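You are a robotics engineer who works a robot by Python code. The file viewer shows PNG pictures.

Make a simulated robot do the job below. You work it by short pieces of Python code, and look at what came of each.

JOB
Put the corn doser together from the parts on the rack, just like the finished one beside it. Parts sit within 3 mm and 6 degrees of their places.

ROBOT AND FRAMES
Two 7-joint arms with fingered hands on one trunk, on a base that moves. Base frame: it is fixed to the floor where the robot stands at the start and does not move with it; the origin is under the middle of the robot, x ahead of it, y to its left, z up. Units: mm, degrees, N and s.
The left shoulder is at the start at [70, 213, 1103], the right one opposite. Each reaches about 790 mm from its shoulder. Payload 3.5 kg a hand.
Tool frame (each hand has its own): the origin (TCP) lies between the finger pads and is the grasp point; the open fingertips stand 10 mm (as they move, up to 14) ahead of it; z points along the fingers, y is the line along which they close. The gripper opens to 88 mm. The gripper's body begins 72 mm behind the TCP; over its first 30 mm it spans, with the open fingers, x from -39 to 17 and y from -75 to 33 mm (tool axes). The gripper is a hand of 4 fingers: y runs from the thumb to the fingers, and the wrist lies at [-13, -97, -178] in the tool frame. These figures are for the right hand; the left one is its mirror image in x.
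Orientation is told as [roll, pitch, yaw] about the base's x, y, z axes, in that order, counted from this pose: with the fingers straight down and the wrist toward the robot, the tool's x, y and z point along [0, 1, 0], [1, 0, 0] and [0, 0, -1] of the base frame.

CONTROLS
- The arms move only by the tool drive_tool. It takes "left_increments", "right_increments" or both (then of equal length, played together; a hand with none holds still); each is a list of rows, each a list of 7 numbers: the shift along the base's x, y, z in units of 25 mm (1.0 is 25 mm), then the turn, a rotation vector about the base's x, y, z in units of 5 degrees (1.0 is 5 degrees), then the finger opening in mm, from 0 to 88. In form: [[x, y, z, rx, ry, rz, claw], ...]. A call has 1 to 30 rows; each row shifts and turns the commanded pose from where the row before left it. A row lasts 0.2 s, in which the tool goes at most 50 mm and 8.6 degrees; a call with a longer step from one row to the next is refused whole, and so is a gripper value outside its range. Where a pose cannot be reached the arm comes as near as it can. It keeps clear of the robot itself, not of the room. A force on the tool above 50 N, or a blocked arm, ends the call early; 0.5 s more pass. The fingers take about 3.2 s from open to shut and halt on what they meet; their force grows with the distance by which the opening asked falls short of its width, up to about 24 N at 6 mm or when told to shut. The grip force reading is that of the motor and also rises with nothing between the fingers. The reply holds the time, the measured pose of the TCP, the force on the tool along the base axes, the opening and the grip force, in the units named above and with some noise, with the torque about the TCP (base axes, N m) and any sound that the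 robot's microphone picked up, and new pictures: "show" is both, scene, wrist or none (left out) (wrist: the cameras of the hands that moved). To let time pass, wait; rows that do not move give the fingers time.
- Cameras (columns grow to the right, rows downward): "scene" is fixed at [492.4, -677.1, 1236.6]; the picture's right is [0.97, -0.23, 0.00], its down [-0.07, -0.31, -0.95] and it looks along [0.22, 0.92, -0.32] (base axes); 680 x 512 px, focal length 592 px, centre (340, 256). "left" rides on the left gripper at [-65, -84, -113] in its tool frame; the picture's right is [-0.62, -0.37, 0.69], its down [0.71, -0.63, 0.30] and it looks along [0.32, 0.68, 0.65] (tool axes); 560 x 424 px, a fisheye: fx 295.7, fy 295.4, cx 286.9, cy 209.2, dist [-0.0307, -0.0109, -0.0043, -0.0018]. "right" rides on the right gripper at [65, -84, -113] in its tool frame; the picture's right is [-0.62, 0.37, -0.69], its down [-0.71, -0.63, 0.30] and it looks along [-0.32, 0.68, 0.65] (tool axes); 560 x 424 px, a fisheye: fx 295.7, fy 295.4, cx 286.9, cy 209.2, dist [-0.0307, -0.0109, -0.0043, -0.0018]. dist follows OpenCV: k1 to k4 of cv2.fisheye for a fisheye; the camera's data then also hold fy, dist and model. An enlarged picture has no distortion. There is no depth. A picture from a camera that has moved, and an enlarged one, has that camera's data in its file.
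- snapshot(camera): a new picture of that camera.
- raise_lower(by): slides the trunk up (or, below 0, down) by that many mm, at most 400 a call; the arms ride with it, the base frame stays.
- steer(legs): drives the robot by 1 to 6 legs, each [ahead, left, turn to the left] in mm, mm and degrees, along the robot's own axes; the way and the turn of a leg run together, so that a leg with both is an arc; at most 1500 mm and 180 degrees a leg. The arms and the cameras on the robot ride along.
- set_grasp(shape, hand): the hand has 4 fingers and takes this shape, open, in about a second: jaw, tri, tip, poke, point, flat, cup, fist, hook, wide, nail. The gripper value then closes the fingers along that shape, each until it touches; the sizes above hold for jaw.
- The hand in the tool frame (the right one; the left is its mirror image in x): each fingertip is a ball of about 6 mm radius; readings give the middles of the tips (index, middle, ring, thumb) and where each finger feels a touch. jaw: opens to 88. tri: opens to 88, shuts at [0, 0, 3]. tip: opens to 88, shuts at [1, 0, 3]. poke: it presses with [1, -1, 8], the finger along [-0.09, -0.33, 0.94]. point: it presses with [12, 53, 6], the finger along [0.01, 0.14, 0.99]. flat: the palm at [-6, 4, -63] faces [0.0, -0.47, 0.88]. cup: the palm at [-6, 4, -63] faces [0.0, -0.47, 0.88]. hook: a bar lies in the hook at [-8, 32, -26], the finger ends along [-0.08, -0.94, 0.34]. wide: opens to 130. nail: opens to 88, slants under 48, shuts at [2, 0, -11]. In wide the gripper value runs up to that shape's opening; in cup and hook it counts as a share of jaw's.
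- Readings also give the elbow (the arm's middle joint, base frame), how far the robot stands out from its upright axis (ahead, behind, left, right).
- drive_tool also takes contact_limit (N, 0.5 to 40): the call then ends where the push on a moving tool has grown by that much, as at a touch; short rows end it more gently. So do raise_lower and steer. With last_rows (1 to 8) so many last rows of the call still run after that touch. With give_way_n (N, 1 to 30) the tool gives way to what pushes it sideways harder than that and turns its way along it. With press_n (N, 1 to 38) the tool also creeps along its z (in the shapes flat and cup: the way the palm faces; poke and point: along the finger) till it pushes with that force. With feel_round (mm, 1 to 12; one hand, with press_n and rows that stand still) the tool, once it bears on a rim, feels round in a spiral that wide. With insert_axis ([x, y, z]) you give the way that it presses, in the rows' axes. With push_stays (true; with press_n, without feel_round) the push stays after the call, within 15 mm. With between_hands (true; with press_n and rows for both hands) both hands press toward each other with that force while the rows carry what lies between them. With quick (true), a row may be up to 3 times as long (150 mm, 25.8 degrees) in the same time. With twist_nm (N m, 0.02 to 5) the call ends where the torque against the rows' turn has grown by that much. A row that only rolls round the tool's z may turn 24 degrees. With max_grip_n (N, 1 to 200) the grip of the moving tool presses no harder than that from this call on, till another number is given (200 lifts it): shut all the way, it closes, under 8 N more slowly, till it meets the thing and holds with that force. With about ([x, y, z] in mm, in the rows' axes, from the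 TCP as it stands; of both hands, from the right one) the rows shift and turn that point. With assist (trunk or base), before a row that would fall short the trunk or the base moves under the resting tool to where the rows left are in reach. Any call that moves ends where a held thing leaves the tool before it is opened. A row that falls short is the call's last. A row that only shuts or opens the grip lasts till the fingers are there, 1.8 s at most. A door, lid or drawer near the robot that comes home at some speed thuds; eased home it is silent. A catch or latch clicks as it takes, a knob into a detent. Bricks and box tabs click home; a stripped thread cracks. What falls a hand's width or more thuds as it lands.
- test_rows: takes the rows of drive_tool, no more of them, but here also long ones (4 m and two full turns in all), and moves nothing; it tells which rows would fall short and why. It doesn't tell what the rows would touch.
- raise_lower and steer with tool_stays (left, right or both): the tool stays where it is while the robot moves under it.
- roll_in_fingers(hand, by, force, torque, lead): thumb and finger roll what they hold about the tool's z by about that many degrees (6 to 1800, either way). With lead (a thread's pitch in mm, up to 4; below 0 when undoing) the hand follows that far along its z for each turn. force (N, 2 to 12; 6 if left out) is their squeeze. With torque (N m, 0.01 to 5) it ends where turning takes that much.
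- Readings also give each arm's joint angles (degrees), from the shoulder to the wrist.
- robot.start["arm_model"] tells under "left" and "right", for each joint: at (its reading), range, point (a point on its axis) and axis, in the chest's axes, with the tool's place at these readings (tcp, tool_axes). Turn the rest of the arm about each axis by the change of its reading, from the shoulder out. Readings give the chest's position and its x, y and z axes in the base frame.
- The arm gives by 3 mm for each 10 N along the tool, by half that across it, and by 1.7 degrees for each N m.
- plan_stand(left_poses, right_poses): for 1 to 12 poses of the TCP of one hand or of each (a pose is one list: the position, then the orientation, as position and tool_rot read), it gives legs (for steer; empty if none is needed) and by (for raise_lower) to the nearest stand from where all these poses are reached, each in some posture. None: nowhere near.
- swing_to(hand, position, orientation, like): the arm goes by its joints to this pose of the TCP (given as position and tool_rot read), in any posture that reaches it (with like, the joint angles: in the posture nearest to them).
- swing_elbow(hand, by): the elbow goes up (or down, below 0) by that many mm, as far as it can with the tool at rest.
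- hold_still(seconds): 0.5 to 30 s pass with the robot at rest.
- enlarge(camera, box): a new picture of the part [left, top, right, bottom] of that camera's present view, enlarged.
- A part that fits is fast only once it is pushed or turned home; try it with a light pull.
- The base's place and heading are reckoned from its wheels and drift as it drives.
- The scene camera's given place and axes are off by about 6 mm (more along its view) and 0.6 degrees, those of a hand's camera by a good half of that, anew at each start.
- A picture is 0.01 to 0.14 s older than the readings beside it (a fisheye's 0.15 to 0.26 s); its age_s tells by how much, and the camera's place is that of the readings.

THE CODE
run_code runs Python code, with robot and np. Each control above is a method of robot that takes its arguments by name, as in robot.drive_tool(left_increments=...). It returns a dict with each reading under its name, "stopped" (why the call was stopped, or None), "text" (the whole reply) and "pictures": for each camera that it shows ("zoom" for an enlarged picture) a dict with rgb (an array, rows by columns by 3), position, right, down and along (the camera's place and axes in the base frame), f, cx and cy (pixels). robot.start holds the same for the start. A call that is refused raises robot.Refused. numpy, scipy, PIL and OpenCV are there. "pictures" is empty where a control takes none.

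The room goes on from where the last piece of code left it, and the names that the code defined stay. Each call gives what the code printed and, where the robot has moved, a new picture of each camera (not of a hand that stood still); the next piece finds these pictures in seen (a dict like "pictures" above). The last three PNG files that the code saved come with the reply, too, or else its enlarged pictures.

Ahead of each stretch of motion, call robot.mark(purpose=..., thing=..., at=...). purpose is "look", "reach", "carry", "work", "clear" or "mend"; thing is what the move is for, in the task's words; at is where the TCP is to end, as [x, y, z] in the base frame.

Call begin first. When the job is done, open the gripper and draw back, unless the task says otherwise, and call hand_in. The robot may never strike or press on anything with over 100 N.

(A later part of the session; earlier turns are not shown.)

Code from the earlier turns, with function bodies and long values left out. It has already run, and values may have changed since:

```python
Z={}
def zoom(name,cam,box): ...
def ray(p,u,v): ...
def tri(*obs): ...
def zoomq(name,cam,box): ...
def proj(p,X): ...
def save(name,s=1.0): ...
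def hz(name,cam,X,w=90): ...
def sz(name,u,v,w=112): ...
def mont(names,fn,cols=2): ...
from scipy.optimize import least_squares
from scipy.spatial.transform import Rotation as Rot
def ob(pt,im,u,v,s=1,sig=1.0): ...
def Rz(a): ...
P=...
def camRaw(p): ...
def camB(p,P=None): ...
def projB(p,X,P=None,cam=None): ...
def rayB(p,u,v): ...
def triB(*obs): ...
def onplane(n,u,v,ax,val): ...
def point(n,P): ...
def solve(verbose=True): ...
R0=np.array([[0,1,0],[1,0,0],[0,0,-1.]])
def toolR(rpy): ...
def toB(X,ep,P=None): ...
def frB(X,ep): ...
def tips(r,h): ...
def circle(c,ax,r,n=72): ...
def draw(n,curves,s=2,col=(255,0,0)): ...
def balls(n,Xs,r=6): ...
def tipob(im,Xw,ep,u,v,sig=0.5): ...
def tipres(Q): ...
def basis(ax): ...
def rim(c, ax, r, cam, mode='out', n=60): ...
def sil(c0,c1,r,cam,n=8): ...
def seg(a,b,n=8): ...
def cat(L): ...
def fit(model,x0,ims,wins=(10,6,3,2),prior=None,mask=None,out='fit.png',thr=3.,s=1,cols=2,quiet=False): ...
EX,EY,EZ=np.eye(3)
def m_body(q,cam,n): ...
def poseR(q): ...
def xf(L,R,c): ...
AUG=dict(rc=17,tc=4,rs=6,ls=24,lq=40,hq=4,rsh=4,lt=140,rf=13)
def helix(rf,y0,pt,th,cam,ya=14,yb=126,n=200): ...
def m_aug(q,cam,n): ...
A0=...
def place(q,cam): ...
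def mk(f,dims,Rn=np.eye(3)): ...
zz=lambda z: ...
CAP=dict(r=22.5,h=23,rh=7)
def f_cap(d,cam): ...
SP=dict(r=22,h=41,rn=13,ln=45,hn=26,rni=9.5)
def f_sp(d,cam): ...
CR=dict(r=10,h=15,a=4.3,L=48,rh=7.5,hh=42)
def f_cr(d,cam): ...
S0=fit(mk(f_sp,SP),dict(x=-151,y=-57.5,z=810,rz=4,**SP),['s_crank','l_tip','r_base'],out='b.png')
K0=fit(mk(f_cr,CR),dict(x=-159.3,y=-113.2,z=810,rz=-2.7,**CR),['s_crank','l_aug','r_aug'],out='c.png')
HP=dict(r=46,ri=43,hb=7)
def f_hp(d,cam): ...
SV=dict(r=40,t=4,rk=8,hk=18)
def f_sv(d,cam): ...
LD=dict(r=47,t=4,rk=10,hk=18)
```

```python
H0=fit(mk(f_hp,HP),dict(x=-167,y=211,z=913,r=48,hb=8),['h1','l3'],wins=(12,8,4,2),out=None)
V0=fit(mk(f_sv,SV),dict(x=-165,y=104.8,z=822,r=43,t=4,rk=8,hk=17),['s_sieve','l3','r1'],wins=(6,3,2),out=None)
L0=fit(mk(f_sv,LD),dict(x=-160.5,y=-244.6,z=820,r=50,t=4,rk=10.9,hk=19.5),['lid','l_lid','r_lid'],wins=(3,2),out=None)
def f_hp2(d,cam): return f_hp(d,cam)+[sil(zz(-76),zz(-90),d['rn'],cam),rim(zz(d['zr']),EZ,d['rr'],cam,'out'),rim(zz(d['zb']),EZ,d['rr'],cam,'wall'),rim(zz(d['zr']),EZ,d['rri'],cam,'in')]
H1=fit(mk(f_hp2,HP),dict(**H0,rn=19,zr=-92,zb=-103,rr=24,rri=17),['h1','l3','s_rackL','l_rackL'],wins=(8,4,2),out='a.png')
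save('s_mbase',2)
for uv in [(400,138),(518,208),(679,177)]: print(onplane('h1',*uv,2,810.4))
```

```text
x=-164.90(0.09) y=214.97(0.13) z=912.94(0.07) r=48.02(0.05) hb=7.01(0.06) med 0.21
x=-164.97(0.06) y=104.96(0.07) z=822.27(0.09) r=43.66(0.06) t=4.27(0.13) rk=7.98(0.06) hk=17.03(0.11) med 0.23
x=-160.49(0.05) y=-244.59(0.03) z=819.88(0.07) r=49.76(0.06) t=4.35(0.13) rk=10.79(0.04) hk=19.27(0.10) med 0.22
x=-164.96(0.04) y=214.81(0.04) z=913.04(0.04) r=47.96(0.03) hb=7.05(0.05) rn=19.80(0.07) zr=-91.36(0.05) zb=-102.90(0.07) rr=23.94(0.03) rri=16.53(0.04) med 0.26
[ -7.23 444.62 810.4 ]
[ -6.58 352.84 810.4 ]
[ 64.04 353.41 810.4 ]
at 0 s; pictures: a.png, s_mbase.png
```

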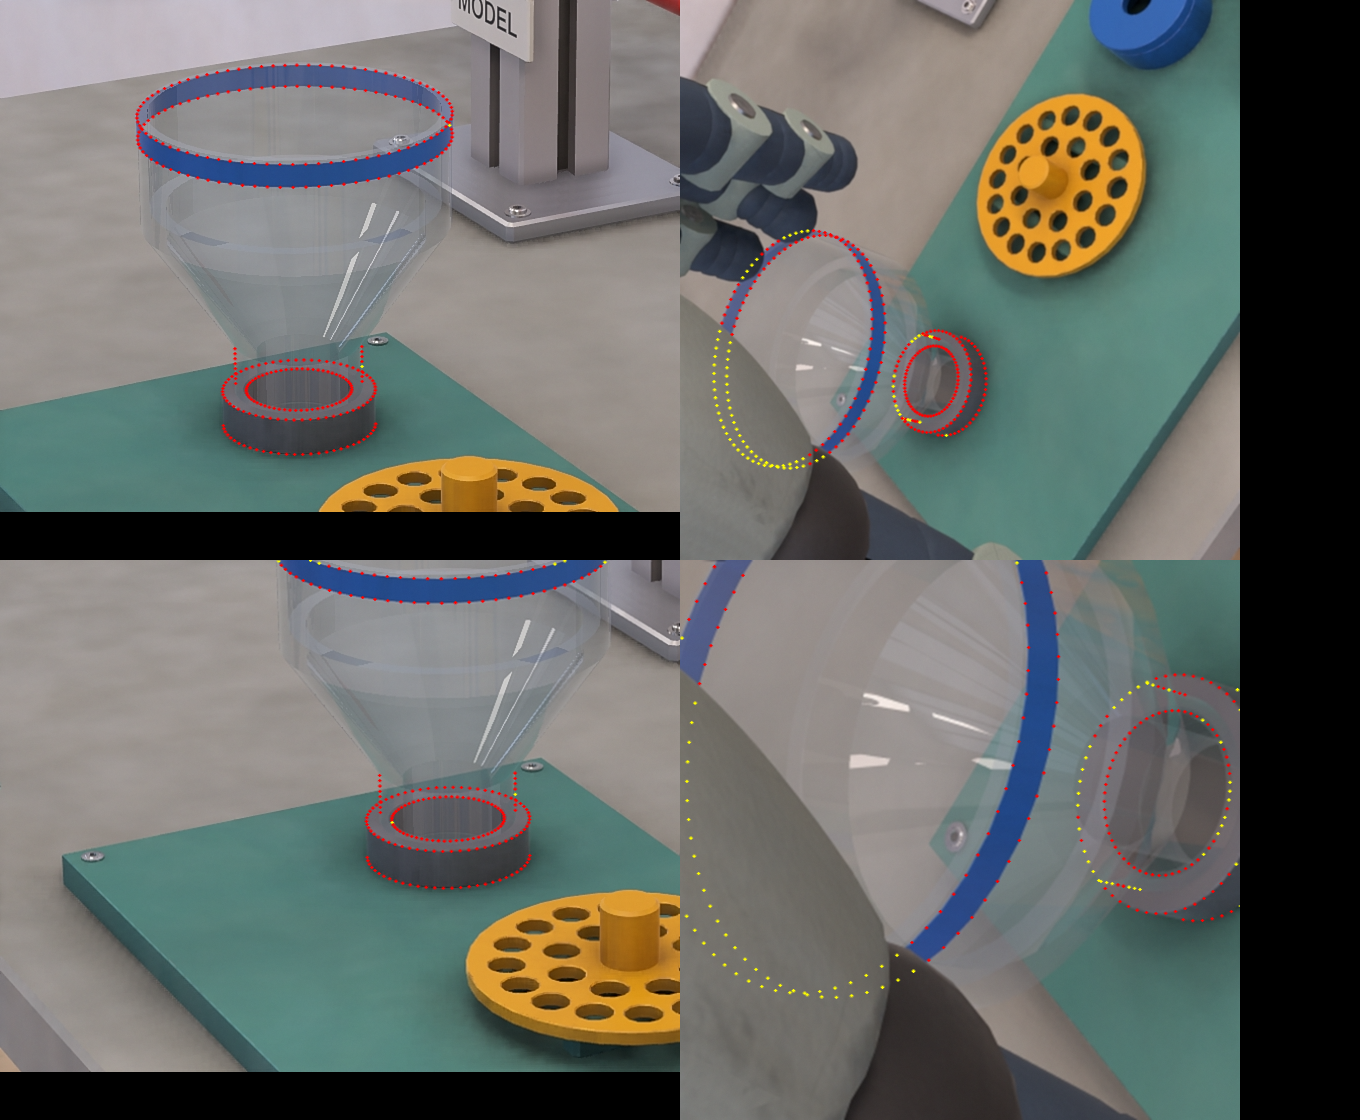

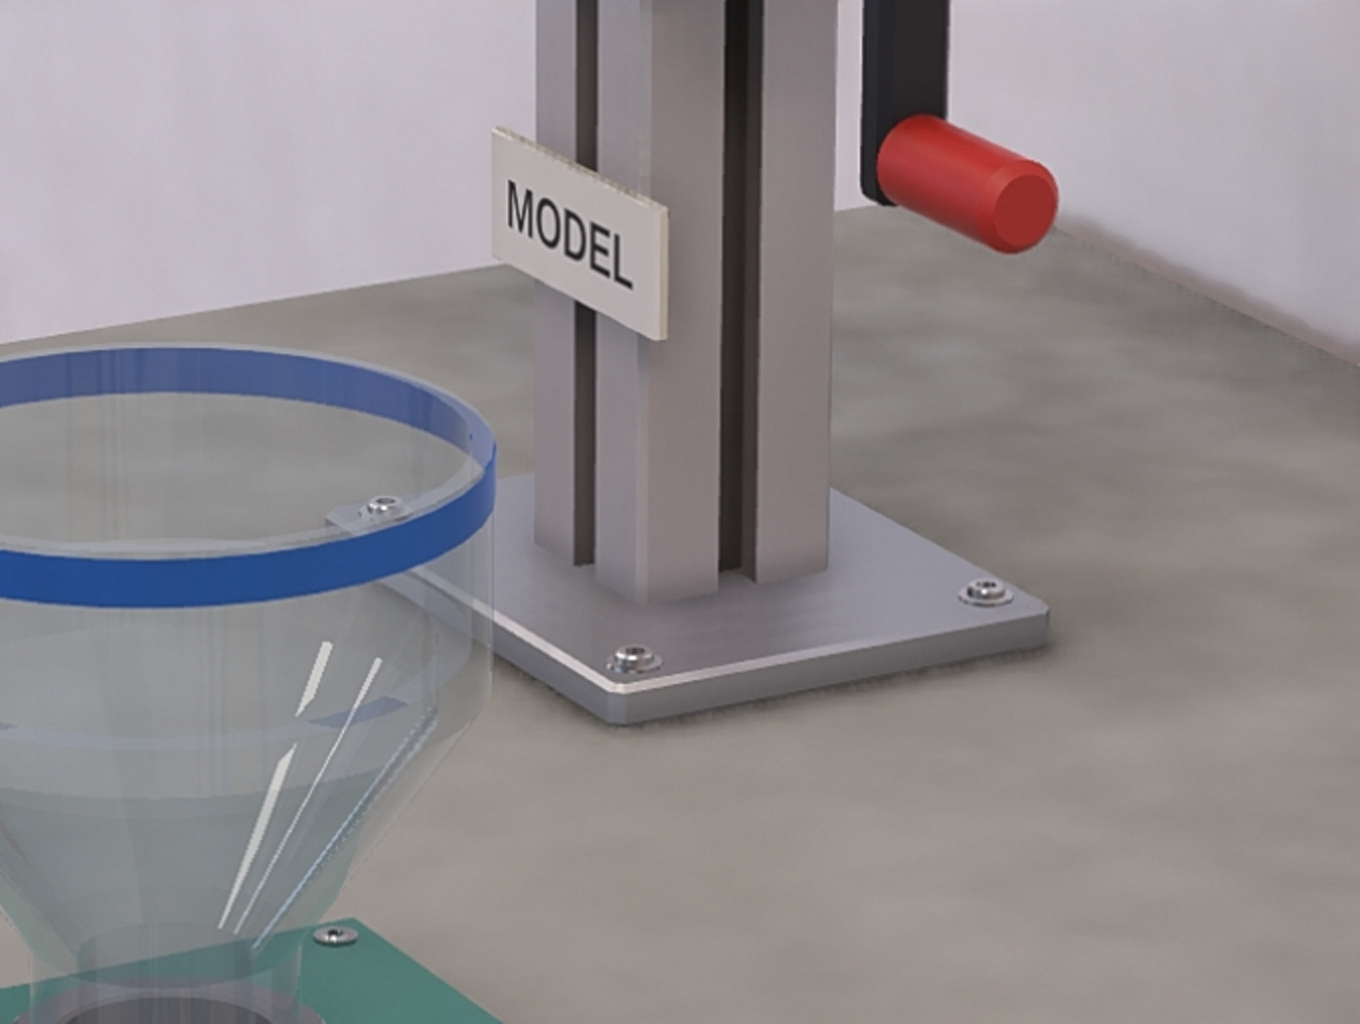

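```python
HP.update(r=48,hb=7);SV.update(r=43.7,t=4.2,rk=8,hk=17);LD.update(r=49.85,t=4.3,rk=10.85,hk=19.3)
for uv in [(384,501),(634,652),(987,584)]: print(onplane('s_mbase',uv[0]/2+.25,uv[1]/2+.25,2,810.4))
RX90=Rot.from_euler('x',90,degrees=True).as_matrix()
RSP=np.array([[0,0,1.],[1,0,0],[0,1,0]]).T   # part x->+z, y->+x, z->+y
print(np.linalg.det(RSP))
def sub(f,d,R,c,cam): return xf(f(d,R.T@(cam-c)),R,c)
def m_model(q,cam,n):
    o=np.array([q['x'],q['y'],0]);I=np.eye(3)
    L=[rim(o+zz(993.7),EZ,22.9,cam,'near'),sil(o+zz(994),o+zz(976),22.9,cam),rim(o+zz(974),EZ,22.9,cam,'near')]
    L+=sub(f_cap,CAP,RX90,o+[0,q['cap'],949.9],cam)+sub(f_cr,CR,Rot.from_euler('y',q['ca'],degrees=True).as_matrix()@RX90,o+[0,q['cr'],949.9],cam)+sub(f_sp,SP,Rot.from_euler('y',q['sa'],degrees=True).as_matrix()@RSP,o+[0,q['sp'],949.9],cam)
    L+=[rim(o+zz(q['hp']-7),EZ,48,cam,'wall')]+sub(f_sv,SV,I,o+zz(q['sv']),cam)[:3]+sub(f_sv,LD,I,o+zz(q['ld']),cam)
    return L
print(onplane('m2',332,55,1,400),onplane('m2',332,227,1,400),onplane('m2',332,128,1,400))
M0=fit(m_model,dict(x=29.7,y=400,cap=-30.5,cr=-68,ca=0,sp=88,sa=0,hp=1078,sv=1053,ld=1083),['m1','m2'],wins=(12,8,4,2),prior={'y':.05},s=1)
```

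```text
[ -6.57 445.28 810.4 ]
[ -6.64 352.86 810.4 ]
[ 65.96 353.46 810.4 ]
1.0
[  29.82  400.   1109.96] [  30.4   400.   1059.13] [  30.06  400.   1088.56]
x=29.03(0.07) y=398.32(0.13) cap=-31.82(0.15) cr=-68.36(0.15) ca=0.33(0.15) sp=85.47(0.13) sa=0.06(0.24) hp=1079.15(0.17) sv=1053.10(0.08) ld=1082.24(0.06) med 0.27
at 0 s; pictures: fit.png
```

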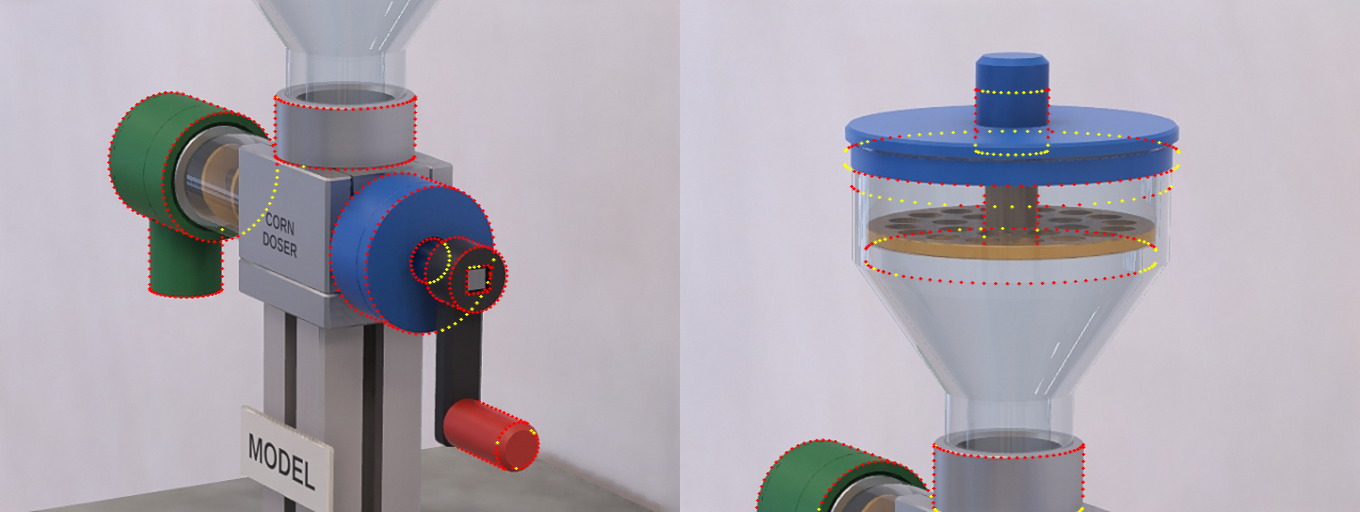

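```python
M0=fit(m_model,{**M0,'hp':1085,'sv':1060,'ld':1090},['m1','m2'],wins=(6,4,2),prior={'y':.5},s=1)
Z['S0']=dict(robot.start['pictures']['scene'],cam='scene',ep=0,st='scene0')
Z['R0']=dict(robot.start['pictures']['right'],cam='right',ep=0,st='right0')
Z['L0']=dict(robot.start['pictures']['left'],cam='left',ep=0,st='left0')
print('table corners',onplane('S0',197,257,2,800),onplane('S0',397,233,2,800),onplane('S0',425,511,2,800),onplane('R0',274,223,2,800),onplane('R0',311,82,2,800))
print('foot',onplane('R0',140,264,2,0),onplane('L0',533,179,2,0),onplane('R0',164,315,2,0),onplane('L0',408,380,2,0))
print('robot',toB([0,0,0],0),'scene cam',camB(Z['S0'])[1])
print('cradle',triB(('s_aug',935/2,755/2),('r_aug',450/2,782/2),('l_aug',835/2,635/2)),triB(('s_aug',1085/2,705/2),('r_aug',520/2,696/2)))
print(onplane('r_aug',428/2,760/2,2,828.5),onplane('r_aug',480/2,803/2,2,828.5))
print('base',onplane('R0',40,360,2,200),onplane('L0',533,385,2,200))
```

```text
x=29.03(0.07) y=398.32(0.12) cap=-31.82(0.15) cr=-68.35(0.15) ca=0.33(0.15) sp=85.48(0.13) sa=0.06(0.24) hp=1085.02(0.06) sv=1060.10(0.08) ld=1090.06(0.04) med 0.26
table corners [-286.96  610.5   800.  ] [212.26 551.06 800.  ] [-293.67 -276.01  800.  ] [-297.35 -398.94  800.  ] [ 206.88 -390.61  800.  ]
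foot [-256.79 -371.79    0.  ] [-258.83 -366.81    0.  ] [-403.36 -546.62    0.  ] [-259.97  559.82    0.  ]
robot [-906.24  111.28    0.  ] scene cam [-591.71 -660.43 1236.22]
cradle (array([-238.86, -129.8 ,  829.64]), [0.23, 0.36, 0.25]) (array([-220.01, -129.4 ,  829.56]), [0.01, 0.01])
[-237.29 -126.29  828.5 ] [-237.34 -133.11  828.5 ]
base [-780.71 -125.95  200.  ] [-670.26  234.28  200.  ]
at 0 s; pictures: fit.png
```

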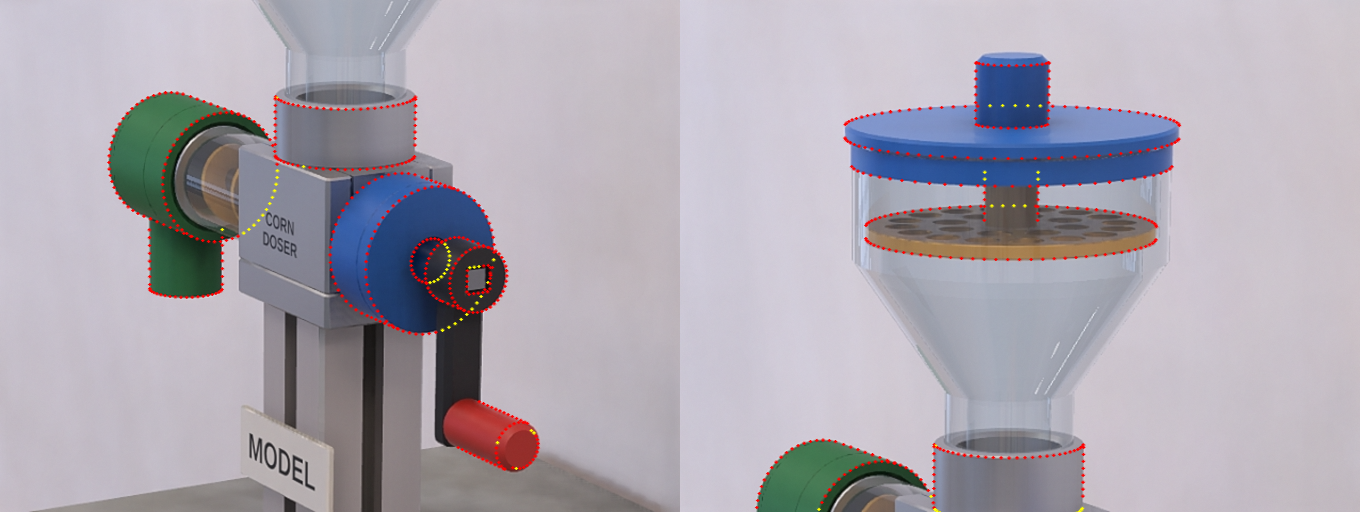

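```python
AM=robot.start['arm_model']
def fk(h,q,allp=False):
    m=AM[h];R=np.eye(3);t=np.zeros(3);pts=[]
    for i in range(7):
        a=np.array(m['axis'][i]);a=a/np.linalg.norm(a);p=np.array(m['point'][i]);pts.append(R@p+t)
        Ri=Rot.from_rotvec(a*np.radians(q[i]-m['at'][i])).as_matrix()
        t=t+R@(p-Ri@p);R=R@Ri
    out=(R@np.array(m['tcp'])+t,R@np.array(m['tool_axes']).T)
    return out+(pts,) if allp else out
def ik(h,p,R,q0,w=0.02):
    rg=np.array(AM[h]['range']);q0=np.clip(q0,rg[:,0]+1,rg[:,1]-1)
    def res(q):
        pp,RR=fk(h,q);return np.r_[pp-p,np.degrees(Rot.from_matrix(RR@R.T).as_rotvec())*3,w*(q-q0),w*30*((q-rg.mean(1))/(np.diff(rg)[:,0]/2))**5]
    s=least_squares(res,q0,bounds=(rg[:,0],rg[:,1]),max_nfev=40);return s.x,np.linalg.norm(s.fun[:6])
def Ra(ax,a): return Rot.from_euler(ax,a,degrees=True).as_matrix()
def spoutposes(psi):
    Rp=Ra('z',psi+4)@R0; Rrel=(Ra('z',4)).T@Rp; return Rp,RSP@Rrel
seqR=[('aug',[-230,-145,831],R0),('pre',[0,-215,953],R0),('in',[0,-74,953],R0),('cap',[-159,17,826],R0),('mid',[-80,-100,930],Ra('x',45)@R0),('capP',[0,-110,950],RX90@R0),('capE',[0,-47,950],RX90@R0),('mid',[-80,-100,930],Ra('x',45)@R0),('cr',[-159,-113,821],R0),('lid',[-160,-245,833],R0),('lidP',[0,0,1125],R0)]
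def seqL(psi):
    a,b=spoutposes(psi);return [('sp',[-150,-57,845],a),('spP',[0,150,950],b),('spE',[0,120,950],b),('hop',[-165,215,903],R0),('hopP',[0,0,1100],Ra('z',-20)@R0),('sv',[-165,105,834],R0),('svP',[0,0,1115],Ra('z',-20)@R0)]
def evalstand(x,y,z,psi=70):
    print('stand',x,y,z)
    for h,seq in(('right',seqR),('left',seqL(psi))):
        q=np.array(AM[h]['at'])
        for n,p,R in seq:
            q,e=ik(h,np.array(p)-[x,y,z],R,q);print('  ',h,n,np.round(q).astype(int),'err %.1f'%e,'elbow',np.round(fk(h,q,True)[2][3]+[x,y,z]))
evalstand(-640,0,1103);evalstand(-640,0,1220)
```

```text
stand -640 0 1103
   right aug [140 -22   4 137  -1  35  22] err 0.0 elbow [-376. -100. 1294.]
   right pre [134  -4  -9  84 -10 -14   5] err 0.0 elbow [-343. -198. 1290.]
   right in [134 -16   5  78   3 -18  15] err 0.0 elbow [-349. -131. 1279.]
   right cap [131 -23  32 106  31  10  31] err 0.0 elbow [-355.  -85. 1258.]
   right mid [129  30  18 106 -15   4  -2] err 0.0 elbow [-355. -354. 1247.]
   right capP [ 88  36  44  65 -50 -15  17] err 0.0 elbow [-322. -369. 1074.]
   right capE [ 89  30  45  68 -46  -8  15] err 0.0 elbow [-307. -342. 1077.]
   right mid [130  29  17 106 -16   4  -2] err 0.0 elbow [-354. -350. 1250.]
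   right cr [130  -3  20 120  22  24  14] err 0.0 elbow [-332. -185. 1274.]
   right lid [136  17   2 123   5  24 -15] err 0.0 elbow [-356. -300. 1286.]
   right lidP [140 -19  16  51  18 -50   8] err 0.0 elbow [-373. -111. 1297.]
   left sp [109 -23  57  66  84 -16  64] err 41.4 elbow [-320.   75. 1173.]
   left spP [ 64  39  88  55 -37 -40 -14] err 0.0 elbow [-352.  377.  994.]
   left spE [ 65  38  87  58 -36 -36 -16] err 0.0 elbow [-347.  371.  995.]
   left hop [132  45  45 126  52  20 -18] err 0.0 elbow [-395.  408. 1237.]
   left hopP [133  -6  42  52  38 -38 -31] err 0.1 elbow [-344.  164. 1285.]
   left sv [126   9  35 121  39  25  10] err 0.0 elbow [-322.  241. 1260.]
   left svP [137  -9  29  54  21 -44 -18] err 0.0 elbow [-357.  155. 1298.]
stand -640 0 1220
   right aug [112 -20   3 124  12  47  27] err 0.0 elbow [-306. -111. 1298.]
   right pre [119  -3  -8  81  -8  -1   5] err 0.0 elbow [-302. -200. 1341.]
   right in [118 -15   6  76   8  -6  14] err 0.0 elbow [-310. -132. 1330.]
   right cap [105 -23  28  93  37  22  26] err 0.0 elbow [-309.  -87. 1268.]
   right mid [109  28  19  96 -25  10 -10] err 0.0 elbow [-313. -343. 1279.]
   right capP [ 59  27  74  39 -43 -35   5] err 0.1 elbow [-340. -322. 1073.]
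   right capE [ 61  23  71  44 -41 -27   2] err 0.0 elbow [-329. -302. 1077.]
   right mid [ 97  43  46  97  -4   7 -25] err 0.0 elbow [-342. -399. 1228.]
   right cr [ 96  18  43 105  39  42 -10] err 0.0 elbow [-286. -286. 1230.]
   right lid [105  40  28 111  16  36 -37] err 0.0 elbow [-340. -393. 1257.]
   right lidP [125  -8  47  58  51 -19 -16] err 0.0 elbow [-325. -151. 1370.]
   left sp [ 85 -23  60  50  84   5  58] err 44.4 elbow [-313.   74. 1186.]
   left spP [ 52  18 118  17  -7 -70 -47] err 0.1 elbow [-337.  281. 1055.]
   left spE [ 50  20 117  26 -10 -62 -46] err 0.0 elbow [-345.  288. 1046.]
   left hop [ 80  56  86 118  59  42 -39] err 0.0 elbow [-387.  441. 1184.]
   left hopP [106   5  87  54  66   5 -60] err 0.0 elbow [-287.  211. 1299.]
   left sv [ 87  27  61 107  51  47 -17] err 0.0 elbow [-299.  322. 1191.]
   left svP [115   4  68  58  56  -9 -48] err 0.0 elbow [-301.  204. 1338.]
at 0 s; pictures: none, as the robot has not moved
```

```python
import time
def spoutposes(psi,th=0):
    Rrel=Ra('z',psi)@R0@Ra('y',-th); return Ra('z',4)@Rrel,RSP@Rrel
def marg(h,q):
    rg=np.array(AM[h]['range']);return np.minimum(q-rg[:,0],rg[:,1]-q).min()
t=time.time()
for (x,y,z) in [(-620,-60,1130),(-620,-120,1130),(-590,-90,1130),(-590,-120,1200)]:
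  for psi in (52,65,80):
    for th in (0,15):
        a,b=spoutposes(psi,th);o=np.array([x,y,z])
        q,e=ik('left',np.array([-150,-57,845])-o,a,np.array([120,-10,20,90,50,0,60.]))
        q2,e2=ik('left',np.array([0,150,950])-o,b,np.array([80,40,60,55,-40,-30,0.]))
        print((x,y,z),psi,th,np.round(q).astype(int),'%.1f'%e,np.round(q2).astype(int),'%.1f'%e2,'wrist',np.round(np.array([0,120,950])+b@[13,-97,-178]),a[:,2])
print(time.time()-t)
```

```text
(-620, -60, 1130) 52 0 [109 -23  51  78  82 -10  59] 0.1 [ 52  29 117  29 -37 -73 -29] 0.1 wrist [-68. 298. 880.] [ 0.  0. -1.]
(-620, -60, 1130) 52 15 [117 -23  46  96  69  -1  84] 0.0 [ 57  20 131  11   0 -91 -53] 11.9 wrist [-40. 289. 844.] [ 0.21 -0.14 -0.97]
(-620, -60, 1130) 65 0 [108 -23  51  73  84 -16  65] 9.9 [ 56  36  95  38 -51 -55  -6] 0.0 wrist [-82. 298. 897.] [ 0.  0. -1.]
(-620, -60, 1130) 65 15 [110 -23  52  85  82  -5  85] 0.0 [ 52  24 127  22 -21 -81 -25] 0.1 wrist [-63. 289. 856.] [ 0.24 -0.09 -0.97]
(-620, -60, 1130) 80 0 [107 -23  49  69  84 -24  74] 20.7 [ 67  44  71  51 -51 -39   6] 0.0 wrist [-93. 298. 920.] [ 0.  0. -1.]
(-620, -60, 1130) 80 15 [108 -23  52  78  84 -13  91] 12.4 [ 51  34 104  38 -45 -58   7] 0.0 wrist [-85. 289. 875.] [ 0.26 -0.03 -0.97]
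(-620, -120, 1130) 52 0 [119 -20  40  95  65 -13  69] 0.0 [ 59  28 125  12  -2 -89 -55] 1.2 wrist [-68. 298. 880.] [ 0.  0. -1.]
(-620, -120, 1130) 52 15 [121 -17  41 108  63   4  86] 0.0 [ 56  26 133  11   0 -93 -50] 24.7 wrist [-40. 289. 844.] [ 0.21 -0.14 -0.97]
(-620, -120, 1130) 65 0 [116 -22  39  87  70 -22  73] 0.0 [ 54  36 113  29 -33 -72 -17] 0.1 wrist [-82. 298. 897.] [ 0.  0. -1.]
(-620, -120, 1130) 65 15 [119 -19  42 100  68  -6  93] 0.0 [ 57  26 129  11   0 -89 -39] 8.7 wrist [-63. 289. 856.] [ 0.24 -0.09 -0.97]
(-620, -120, 1130) 80 0 [111 -23  39  75  78 -31  75] 0.0 [ 59  44  90  39 -44 -57   5] 0.0 wrist [-93. 298. 920.] [ 0.  0. -1.]
(-620, -120, 1130) 80 15 [115 -22  41  90  73 -18  98] 0.0 [ 51  34 119  28 -28 -74  -3] 0.1 wrist [-85. 289. 875.] [ 0.26 -0.03 -0.97]
(-590, -90, 1130) 52 0 [119 -23  45  96  70 -14  73] 0.0 [ 48  36 114  36 -48 -71 -19] 0.0 wrist [-68. 298. 880.] [ 0.  0. -1.]
(-590, -90, 1130) 52 15 [120 -21  46 109  68   2  92] 0.0 [ 55  24 133  12  -1 -97 -50] 1.5 wrist [-40. 289. 844.] [ 0.21 -0.14 -0.97]
(-590, -90, 1130) 65 0 [114 -23  47  87  78 -20  76] 0.0 [ 55  43  90  44 -59 -52  -1] 0.0 wrist [-82. 298. 897.] [ 0.  0. -1.]
(-590, -90, 1130) 65 15 [118 -23  47 101  72  -8  98] 0.0 [ 45  31 126  33 -36 -78 -12] 0.1 wrist [-63. 289. 856.] [ 0.24 -0.09 -0.97]
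(-590, -90, 1130) 80 0 [110 -23  48  77  84 -27  80] 3.9 [ 68  51  68  58 -55 -39   7] 0.0 wrist [-93. 298. 920.] [ 0.  0. -1.]
(-590, -90, 1130) 80 15 [111 -23  51  89  83 -15 100] 0.0 [ 49  41 100  44 -54 -55  13] 0.0 wrist [-85. 289. 875.] [ 0.26 -0.03 -0.97]
(-590, -120, 1200) 52 0 [107 -22  38  94  67  -5  75] 0.0 [ 51  28 127  11   0 -91 -63] 7.7 wrist [-68. 298. 880.] [ 0.  0. -1.]
(-590, -120, 1200) 52 15 [108 -20  38 106  66  12  93] 0.0 [ 49  26 134  11   0 -95 -56] 32.9 wrist [-40. 289. 844.] [ 0.21 -0.14 -0.97]
(-590, -120, 1200) 65 0 [105 -23  38  87  70 -14  80] 0.0 [ 46  32 121  22 -24 -80 -32] 0.1 wrist [-82. 298. 897.] [ 0.  0. -1.]
(-590, -120, 1200) 65 15 [106 -22  39  99  70   2  99] 0.0 [ 49  26 131  11   0 -91 -45] 16.8 wrist [-63. 289. 856.] [ 0.24 -0.09 -0.97]
(-590, -120, 1200) 80 0 [101 -23  39  76  77 -22  83] 0.0 [ 48  40 101  35 -42 -63  -4] 0.0 wrist [-93. 298. 920.] [ 0.  0. -1.]
(-590, -120, 1200) 80 15 [102 -23  41  89  76  -8 104] 0.0 [ 46  29 127  17 -12 -84 -23] 0.1 wrist [-85. 289. 875.] [ 0.26 -0.03 -0.97]
3.5167293548583984
at 0 s; pictures: none, as the robot has not moved
```

```python
def evalstand(x,y,z,hd,psi=68):
    print('stand',x,y,z,hd);Rc=Ra('z',hd)
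    a,b=spoutposes(psi)
    sL=[('park',[-230,150,1020],Ra('z',-35)@R0),('sp',[-150,-57,845],a),('spUp',[-150,-57,900],a),('spP',[0,150,950],b),('spE',[0,120,950],b),('hop',[-165,215,903],R0),('hopP',[0,0,1100],Ra('z',-10)@R0),('sv',[-165,105,834],R0),('svP',[0,0,1115],Ra('z',-10)@R0)]
    sR=[('aug',[-230,-145,831],R0),('pre',[0,-215,953],R0),('in',[0,-74,953],R0),('cap',[-159,17,826],Ra('z',10)@R0),('mid',[-80,-100,930],Ra('x',45)@R0),('capP',[0,-110,950],RX90@Ra('z',10)@R0),('capE',[0,-47,950],RX90@Ra('z',10)@R0),('mid',[-80,-100,930],Ra('x',45)@R0),('cr',[-159,-113,821],R0),('crE',[0,-78,950],RX90@R0),('lid',[-160,-245,833],Ra('z',10)@R0),('lidP',[0,0,1125],Ra('z',25)@R0)]
    for h,seq in(('right',sR),('left',sL)):
        q=np.array(AM[h]['at'])
        for n,p,R in seq:
            q,e=ik(h,Rc.T@(np.array(p)-[x,y,z]),Rc.T@R,q);print('  ',h,n,np.round(q).astype(int),'err %.1f'%e,'elbow',np.round(Rc@fk(h,q,True)[2][3]+[x,y,z]))
evalstand(-605,-90,1103,0);evalstand(-605,-80,1103,-5)
def toW(p,R,ep):
    Rw=Rz(P['B%d'%ep][2])@R;return list(map(float,frB(p,ep)))+list(map(float,Rot.from_matrix(Rw@R0.T).as_euler('xyz',degrees=True)))
a,b=spoutposes(68)
r=robot.plan_stand(left_poses=[toW([-150,-57,845],a,0),toW([0,150,950],b,0),toW([-165,215,903],R0,0),toW([0,0,1115],Ra('z',-10)@R0,0)],right_poses=[toW([-230,-145,831],R0,0),toW([0,-74,953],R0,0),toW([-159,17,826],Ra('z',10)@R0,0),toW([0,-47,950],RX90@Ra('z',10)@R0,0),toW([0,0,1125],Ra('z',25)@R0,0)])
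print(r['text'])
```

```text
stand -605 -90 1103 0
   right aug [141 -23  35 136  33  27  47] err 0.1 elbow [-352. -172. 1294.]
   right pre [139  -2  15  92  14 -10   2] err 0.0 elbow [-324. -286. 1308.]
   right in [133 -16  28  77  27 -18  11] err 0.0 elbow [-317. -206. 1276.]
   right cap [122 -23  49  98  46  12  20] err 0.0 elbow [-306. -168. 1228.]
   right mid [121  31  42 113   5  18  -1] err 0.0 elbow [-301. -438. 1221.]
   right capP [ 83  33  54  78 -46  -6  -5] err 0.0 elbow [-281. -443. 1054.]
   right capE [ 82  25  56  76 -44   0  -7] err 0.0 elbow [-265. -405. 1048.]
   right mid [122  30  40 113   4  18   0] err 0.0 elbow [-302. -434. 1225.]
   right cr [124  -8  42 117  47  22  27] err 0.0 elbow [-286. -243. 1248.]
   right crE [ 87  30  53  82 -38   0   3] err 0.0 elbow [-273. -432. 1073.]
   right lid [133  15  18 130  16  30 -12] err 0.0 elbow [-311. -371. 1281.]
   right lidP [139 -18  29  50  14 -48  -8] err 0.1 elbow [-338. -197. 1295.]
   left park [170  -7 -40 136 -50 -18 -47] err 0.0 elbow [-465.  106. 1390.]
   left sp [116 -23  47  82  80 -25  72] err 0.1 elbow [-293.  -12. 1203.]
   left spUp [127 -23  48  85  79 -33  69] err 0.0 elbow [-316.  -12. 1246.]
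   left spP [ 59  48  93  54 -43 -51  -9] err 0.0 elbow [-351.  323.  991.]
   left spE [ 60  48  90  60 -42 -45 -12] err 0.0 elbow [-348.  324.  996.]
   left hop [158  32  -7 131  10  14 -29] err 0.0 elbow [-420.  282. 1323.]
   left hopP [150   0  21  80  16 -33  -9] err 0.0 elbow [-366.  113. 1345.]
   left sv [136  11  10 132  14  32  -2] err 0.0 elbow [-317.  174. 1295.]
   left svP [151  -1  20  78  14 -36  -8] err 0.0 elbow [-371.  108. 1348.]
stand -605 -80 1103 -5
   right aug [140 -23  37 133  31  27  42] err 0.1 elbow [-360. -184. 1293.]
   right pre [136  -5  18  87  15 -12   1] err 0.0 elbow [-332. -284. 1297.]
   right in [131 -20  31  71  28 -19   7] err 0.0 elbow [-325. -205. 1263.]
   right cap [118 -23  54  94  49  13  13] err 0.0 elbow [-307. -183. 1214.]
   right mid [115  29  51 109   9  15  -5] err 0.0 elbow [-317. -444. 1200.]
   right capP [ 78  29  65  73 -38 -12  -8] err 0.0 elbow [-305. -438. 1034.]
   right capE [ 77  21  66  71 -36  -6 -10] err 0.0 elbow [-289. -401. 1028.]
   right mid [114  30  52 109  10  15  -5] err 0.0 elbow [-317. -446. 1196.]
   right cr [119  -6  49 113  52  23  20] err 0.0 elbow [-289. -271. 1229.]
   right crE [ 81  27  65  77 -30  -6  -2] err 0.0 elbow [-297. -431. 1049.]
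   right lid [128  20  29 126  24  28 -18] err 0.0 elbow [-329. -408. 1257.]
   right lidP [135 -23  32  40  18 -52 -13] err 0.1 elbow [-341. -187. 1274.]
   left park [170  81  48 140  73 -17 -55] err 0.0 elbow [-464.  410. 1168.]
   left sp [116 -18  48  86  82 -24  75] err 0.0 elbow [-274.   -6. 1205.]
   left spUp [127 -19  47  89  79 -33  73] err 0.0 elbow [-301.   -8. 1253.]
   left spP [ 60  55  83  58 -55 -44  -3] err 0.0 elbow [-336.  337. 1005.]
   left spE [ 63  55  80  64 -52 -38  -8] err 0.0 elbow [-332.  337. 1012.]
   left hop [157  17 -25 135 -11  16 -26] err 0.0 elbow [-380.  214. 1350.]
   left hopP [155  -5   5  86  -1 -32   3] err 0.0 elbow [-372.   84. 1357.]
   left sv [138   1  -3 136   1  35   3] err 0.0 elbow [-302.  113. 1304.]
   left svP [155  -4   6  84   0 -34   2] err 0.0 elbow [-375.   89. 1359.]
legs: None
by: None
at 0 s; pictures: scene
```

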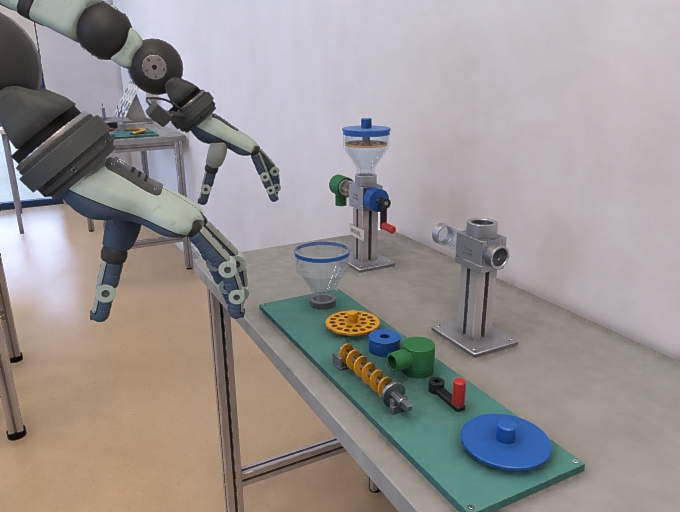

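```python
def ps(name,L=None,Rr=None,ep=0):
    kw={}
    if L: kw['left_poses']=[toW(p,R,ep) for p,R in L]
    if Rr: kw['right_poses']=[toW(p,R,ep) for p,R in Rr]
    t=time.time();r=robot.plan_stand(**kw);print(name,r['legs'],r['by'],'%.1fs'%(time.time()-t))
RA=[([-230,-145,831],R0),([0,-215,953],R0),([0,-74,953],R0)]
RC=[([-159,17,826],Ra('z',10)@R0),([0,-47,950],RX90@Ra('z',10)@R0)]
RK=[([-159,-113,821],R0),([0,-78,950],RX90@R0)]
RL=[([-160,-245,833],R0),([0,0,1115],Ra('z',25)@R0)]
LS=[([-150,-57,845],a),([0,140,950],b)]
LH=[([-165,215,903],R0),([-165,105,834],R0),([0,0,1110],Ra('z',-10)@R0)]
ps('aug',None,RA);ps('cap',None,RC);ps('crank',None,RK);ps('lid',None,RL);ps('right',None,RA+RC+RK+RL);ps('spout',LS);ps('sp0',LS[:1]);ps('sp1',LS[1:]);ps('hop',LH);ps('nospout',LH,RA+RC+RK+RL)
```

```text
aug [[300.0, 0.0, 0.0], [0.0, 0.0, 15.0]] 0.0 0.1s
cap [[375.0, 0.0, 0.0]] 0.0 0.1s
crank [[375.0, 0.0, 0.0]] 0.0 0.1s
lid [[375.0, 150.0, 0.0]] 0.0 0.1s
right [[450.0, 0.0, 0.0]] 100.0 0.2s
spout [[300.0, -75.0, 0.0]] -100.0 0.1s
sp0 [[300.0, -75.0, 0.0]] 0.0 0.1s
sp1 [[225.0, 75.0, 0.0]] -100.0 0.1s
hop [[300.0, -75.0, 0.0]] 0.0 0.1s
nospout [[375.0, 0.0, 0.0], [0.0, 0.0, 15.0]] 100.0 0.2s
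at 0 s; pictures: scene
```

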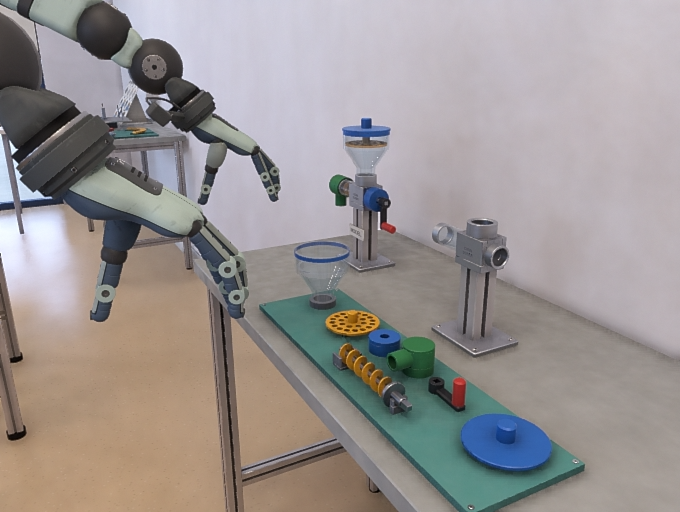

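```python
def rows_between(p0,Ra0,seq,claw=60):
    rows=[]
    for p,R in seq:
        p=np.array(p,float);rv=np.degrees(Rot.from_matrix(R@Ra0.T).as_rotvec())
        rows.append([*map(float,(p-p0)/25),*map(float,rv/5),claw]);p0,Ra0=p,R
    return rows
def emu(h,seq,x,y,dz,hd,other=None):
    Rc=Ra('z',hd);S=lambda s:[(Rc.T@(np.array(p,float)-[x,y,dz]),Rc.T@R) for p,R in s]
    kw={h+'_increments':rows_between(np.array(robot.start[h+'_position']),R0,S(seq))}
    if other is not None:
        o='left' if h=='right' else 'right';kw[o+'_increments']=rows_between(np.array(robot.start[o+'_position']),R0,S([other]*len(seq)))
    r=robot.test_rows(**kw);print(h,(x,y,dz,hd),r['text'][:700].replace('\n',' | '))
    return r
SR=[([-230,-145,900],R0),([-230,-145,829],R0),([-230,-145,900],R0),([0,-215,950],R0),([0,-74,950],R0),([0,-110,960],R0),([-159,17,900],R0),([-159,17,826],R0),([-159,17,900],R0),([0,-120,950],RX90@R0),([0,-47,950],RX90@R0),([0,-120,950],RX90@R0),([-159,-113,880],R0),([-159,-113,821],R0),([-159,-113,880],R0),([0,-120,950],RX90@R0),([0,-78,950],RX90@R0),([0,-140,950],RX90@R0),([-160,-245,900],R0),([-160,-245,833],R0),([-160,-245,1000],R0),([0,0,1125],Ra('z',20)@R0)]
def SL(psi):
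    a,b=spoutposes(psi)
    return [([-200,150,1020],Ra('z',-30)@R0),([-150,-57,900],a),([-150,-57,845],a),([-150,-57,950],a),([-100,100,1020],Rot.from_matrix([a,b]).mean().as_matrix()),([0,150,950],b),([0,120,950],b),([0,170,950],b),([-165,215,980],R0),([-165,215,903],R0),([-165,215,1000],R0),([0,0,1105],Ra('z',-10)@R0),([-165,105,1000],R0),([-165,105,834],R0),([-165,105,1000],R0),([0,0,1115],Ra('z',-10)@R0)]
for st in [(-605,-80,0,0),(-605,-50,0,-5),(-590,-60,0,-5)]:
    r=emu('right',SR,*st,other=([-200,180,1020],Ra('z',-30)@R0));emu('left',SL(65),*st,other=([-160,-330,1000],R0))
print(r.keys())
```

```text
right (-605, -80, 0, 0) right hand would fall short: row 1, 2, 3, 4 (row 1: the arm would meet the robot's body; short by 233.0 mm and 0.0 degrees; another posture of the arm reaches the last pose; with assist the robot looks for a place from which the rows are in reach) | left fingertips at the last pose, as now bent (base frame): [[444.0, 231.0, 1019.0], [452.0, 243.0, 1018.0], [459.0, 255.0, 1021.0], [361.0, 285.0, 1020.0]] | right fingertips at the last pose, as now bent (base frame): [[648.0, 101.0, 1123.0], [654.0, 88.0, 1122.0], [658.0, 75.0, 1125.0], [557.0, 62.0, 1124.0]]
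left (-605, -80, 0, 0) left hand would fall short: row 2, 3, 4 (row 2: the arm would meet the robot's body; short by 13.0 mm and 6.0 degrees; another posture of the arm reaches the last pose; with assist the robot looks for a place from which the rows are in reach) | left fingertips at the last pose, as now bent (base frame): [[652.0, 66.0, 1114.0], [655.0, 80.0, 1113.0], [658.0, 94.0, 1116.0], [555.0, 88.0, 1115.0]] | right fingertips at the last pose, as now bent (base frame): [[493.0, -245.0, 998.0], [494.0, -259.0, 997.0], [494.0, -273.0, 1000.0], [394.0, -250.0, 999.0]]
right (-605, -50, 0, -5) right hand would fall short: row 1, 2, 3, 4, 22 (row 1: the arm would meet the robot's body; short by 231.0 mm and 5.0 degrees; the last pose is in reach with the trunk moved by 50.0 mm; with assist the robot looks for a place from which the rows are in reach) | left fingertips at the last pose, as now bent (base frame): [[425.0, 239.0, 1019.0], [432.0, 251.0, 1018.0], [438.0, 264.0, 1021.0], [338.0, 285.0, 1020.0]] | right fingertips at the last pose, as now bent (base frame): [[639.0, 127.0, 1123.0], [646.0, 115.0, 1122.0], [652.0, 102.0, 1125.0], [551.0, 81.0, 1124.0]]
left (-605, -50, 0, -5) left hand would fall short: row 2, 3, 4 (row 2: the arm would meet the robot's body; short by 13.0 mm and 6.0 degrees; another posture of the arm reaches the last pose; with assist the robot looks for a place from which the rows are in reach) | left fingertips at the last pose, as now bent (base frame): [[646.0, 93.0, 1114.0], [648.0, 107.0, 1113.0], [650.0, 121.0, 1116.0], [548.0, 107.0, 1115.0]] | right fingertips at the last pose, as now bent (base frame): [[515.0, -231.0, 998.0], [517.0, -245.0, 997.0], [518.0, -259.0, 1000.0], [416.0, -245.0, 999.0]]
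right (-590, -60, 0, -5) right hand would fall short: row 1, 2, 3, 4, 7 (row 1: the arm would meet the robot's body; short by 245.0 mm and 5.0 degrees; the last pose is in reach with the trunk moved by 100.0 mm; with assist the robot looks for a place from which the rows are in reach) | left fingertips at the last pose, as now bent (base frame): [[409.0, 248.0, 1019.0], [416.0, 260.0, 1018.0], [422.0, 273.0, 1021.0], [322.0, 294.0, 1020.0]] | right fingertips at the last pose, as now bent (base frame): [[623.0, 136.0, 1123.0], [630.0, 124.0, 1122.0], [636.0, 111.0, 1125.0], [536.0, 90.0, 1124.0]]
left (-590, -60, 0, -5) left hand would fall short: row 2, 4 (row 2: joint 4 at its end (1 is at the shoulder); short by 222.0 mm and 89.0 degrees; another posture of the arm reaches the last pose; with assist the robot looks for a place from which the rows are in reach) | left fingertips at the last pose, as now bent (base frame): [[630.0, 102.0, 1114.0], [633.0, 115.0, 1113.0], [634.0, 129.0, 1116.0], [532.0, 115.0, 1115.0]] | right fingertips at the last pose, as now bent (base frame): [[499.0, -223.0, 998.0], [501.0, -237.0, 997.0], [502.0, -250.0, 1000.0], [401.0, -236.0, 999.0]]
dict_keys(['stopped', 'text', 'right hand would fall short', 'left fingertips at the last pose, as now bent (base frame)', 'right fingertips at the last pose, as now bent (base frame)', 'pictures'])
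at 0 s; pictures: scene
```

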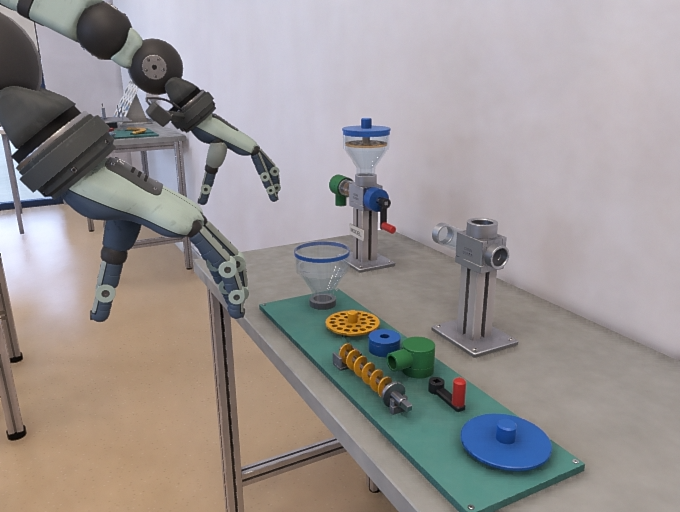

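```python
def emuq(h,seq,x,y,dz,hd):
    Rc=Ra('z',hd);S=lambda s:[(Rc.T@(np.array(p,float)-[x,y,dz]),Rc.T@R) for p,R in s]
    o='left' if h=='right' else 'right';sg=1 if o=='left' else -1
    p0=np.array(robot.start[h+'_position'])
    kw={h+'_increments':rows_between(p0,R0,[(p0,R0)]+S(seq)),o+'_increments':rows_between(np.array(robot.start[o+'_position']),R0,[([450,sg*330,1000],R0)]*(len(seq)+1))}
    r=robot.test_rows(**kw);return r.get(h+' hand would fall short')
def SLs(psi,th=0):
    a,b=spoutposes(psi,th)
    return [([-150,-57,890],a),([-150,-57,845],a),([-150,-57,900],a),([-90,90,1020],Rot.from_matrix([a,b]).mean().as_matrix()),([0,150,950],b),([0,120,950],b)]
TASK={'aug':('right',[([-230,-145,870],R0),([-230,-145,829],R0),([-230,-145,870],R0),([0,-215,950],R0),([0,-74,950],R0)]),
'cap':('right',[([-159,17,880],R0),([-159,17,826],R0),([-159,17,880],R0),([0,-120,950],RX90@R0),([0,-47,950],RX90@R0)]),
'crank':('right',[([-159,-113,870],R0),([-159,-113,821],R0),([-159,-113,870],R0),([0,-120,950],RX90@R0),([0,-78,950],RX90@R0)]),
'lid':('right',[([-160,-245,870],R0),([-160,-245,833],R0),([-140,-200,950],R0),([0,0,1125],Ra('z',20)@R0)]),
'sp':('left',SLs(60)),
'hop':('left',[([-165,215,950],R0),([-165,215,903],R0),([-165,215,950],R0),([0,0,1105],Ra('z',-10)@R0),([-165,105,880],R0),([-165,105,834],R0),([-165,105,880],R0),([0,0,1115],Ra('z',-10)@R0)])}
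t=time.time()
for k,(h,s) in TASK.items(): print(k,emuq(h,s,-616,34,0,0))
print(time.time()-t)
```

```text
aug row 2, 4 (row 2: joint 4 at its end (1 is at the shoulder); short by 42.0 mm and 0.0 degrees; another posture of the arm reaches the last pose; with assist the robot looks for a place from which the rows are in reach)
cap row 2 (row 2: the arm would meet the robot's body; short by 248.0 mm and 0.0 degrees; another posture of the arm reaches the last pose; with assist the robot looks for a place from which the rows are in reach)
crank None
lid None
sp row 2, 3, 4, 5 (row 2: the arm would meet the robot's body; short by 95.0 mm and 20.0 degrees; another posture of the arm reaches the last pose; with assist the robot looks for a place from which the rows are in reach)
hop None
4.145195722579956
at 0 s; pictures: scene
```

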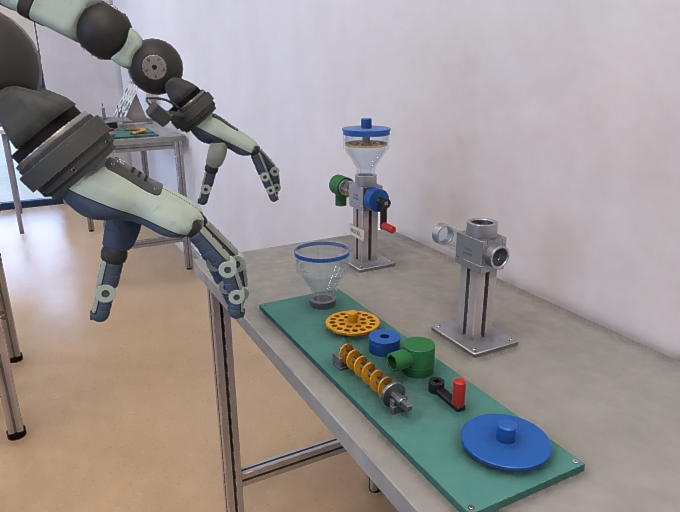

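```python
from scipy.spatial.transform import Slerp
def dense(p0,Ra0,seq,ds=50,da=8.6):
    out=[]
    for p,R in seq:
        p=np.array(p,float);rv=Rot.from_matrix(R@Ra0.T).as_rotvec();n=max(1,int(np.ceil(max(np.linalg.norm(p-p0)/ds,np.degrees(np.linalg.norm(rv))/da))))
        out+=[(p0+(p-p0)*k/n,Rot.from_rotvec(rv*k/n).as_matrix()@Ra0) for k in range(1,n+1)];p0,Ra0=p,R
    return out
def emuq(h,seq,x,y,dz,hd):
    Rc=Ra('z',hd);S=lambda s:[(Rc.T@(np.array(p,float)-[x,y,dz]),Rc.T@R) for p,R in s]
    o='left' if h=='right' else 'right';sg=1 if o=='left' else -1
    p0=np.array(robot.start[h+'_position']);f=1
    while True:
        D=dense(p0,R0,[(p0-[0,0,max(dz,1)],R0)]+S(seq),50*f,8.6*f)
        if len(D)<=30: break
        f*=1.1
    po=np.array(robot.start[o+'_position']);Do=dense(po,R0,[([500,sg*330,1000],R0)]);Do+=[Do[-1]]*(len(D)-len(Do))
    r=robot.test_rows(**{h+'_increments':rows_between(p0,R0,D),o+'_increments':rows_between(po,R0,Do)})
    e=r.get(h+' hand would fall short')
    return None if e is None else '/%d '%len(D)+e.split('degrees')[0].replace('the arm would meet the robot\'s','').replace('(1 is at the shoulder)','')
t=time.time()
for st in [(-605,-70,100,0),(-605,-40,100,-5),(-605,0,100,0),(-630,-70,50,0)]:
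    print(st)
    for k,(h,s) in TASK.items(): print('  ',k,emuq(h,s,*st))
print(time.time()-t)
```

```text
(-605, -70, 100, 0)
   aug None
   cap None
   crank None
   lid None
   sp /30 row 10 (row 10:  body; short by 7.0 mm and 2.0 
   hop None
(-605, -40, 100, -5)
   aug None
   cap None
   crank None
   lid None
   sp /28 row 10, 11, 13 (row 10:  body; short by 9.0 mm and 3.0 
   hop None
(-605, 0, 100, 0)
   aug None
   cap None
   crank None
   lid None
   sp /30 row 9, 10, 29 (row 9: joint 2, 5 at its end ; short by 24.0 mm and 5.0 
   hop None
(-630, -70, 50, 0)
   aug /17 row 6 (row 6:  body; short by 35.0 mm and 0.0 
   cap None
   crank None
   lid /16 row 16 (row 16:  body; short by 22.0 mm and 1.0 
   sp /29 row 9 (row 9:  body; short by 10.0 mm and 3.0 
   hop None
6.238552570343018
at 0 s; pictures: scene
```

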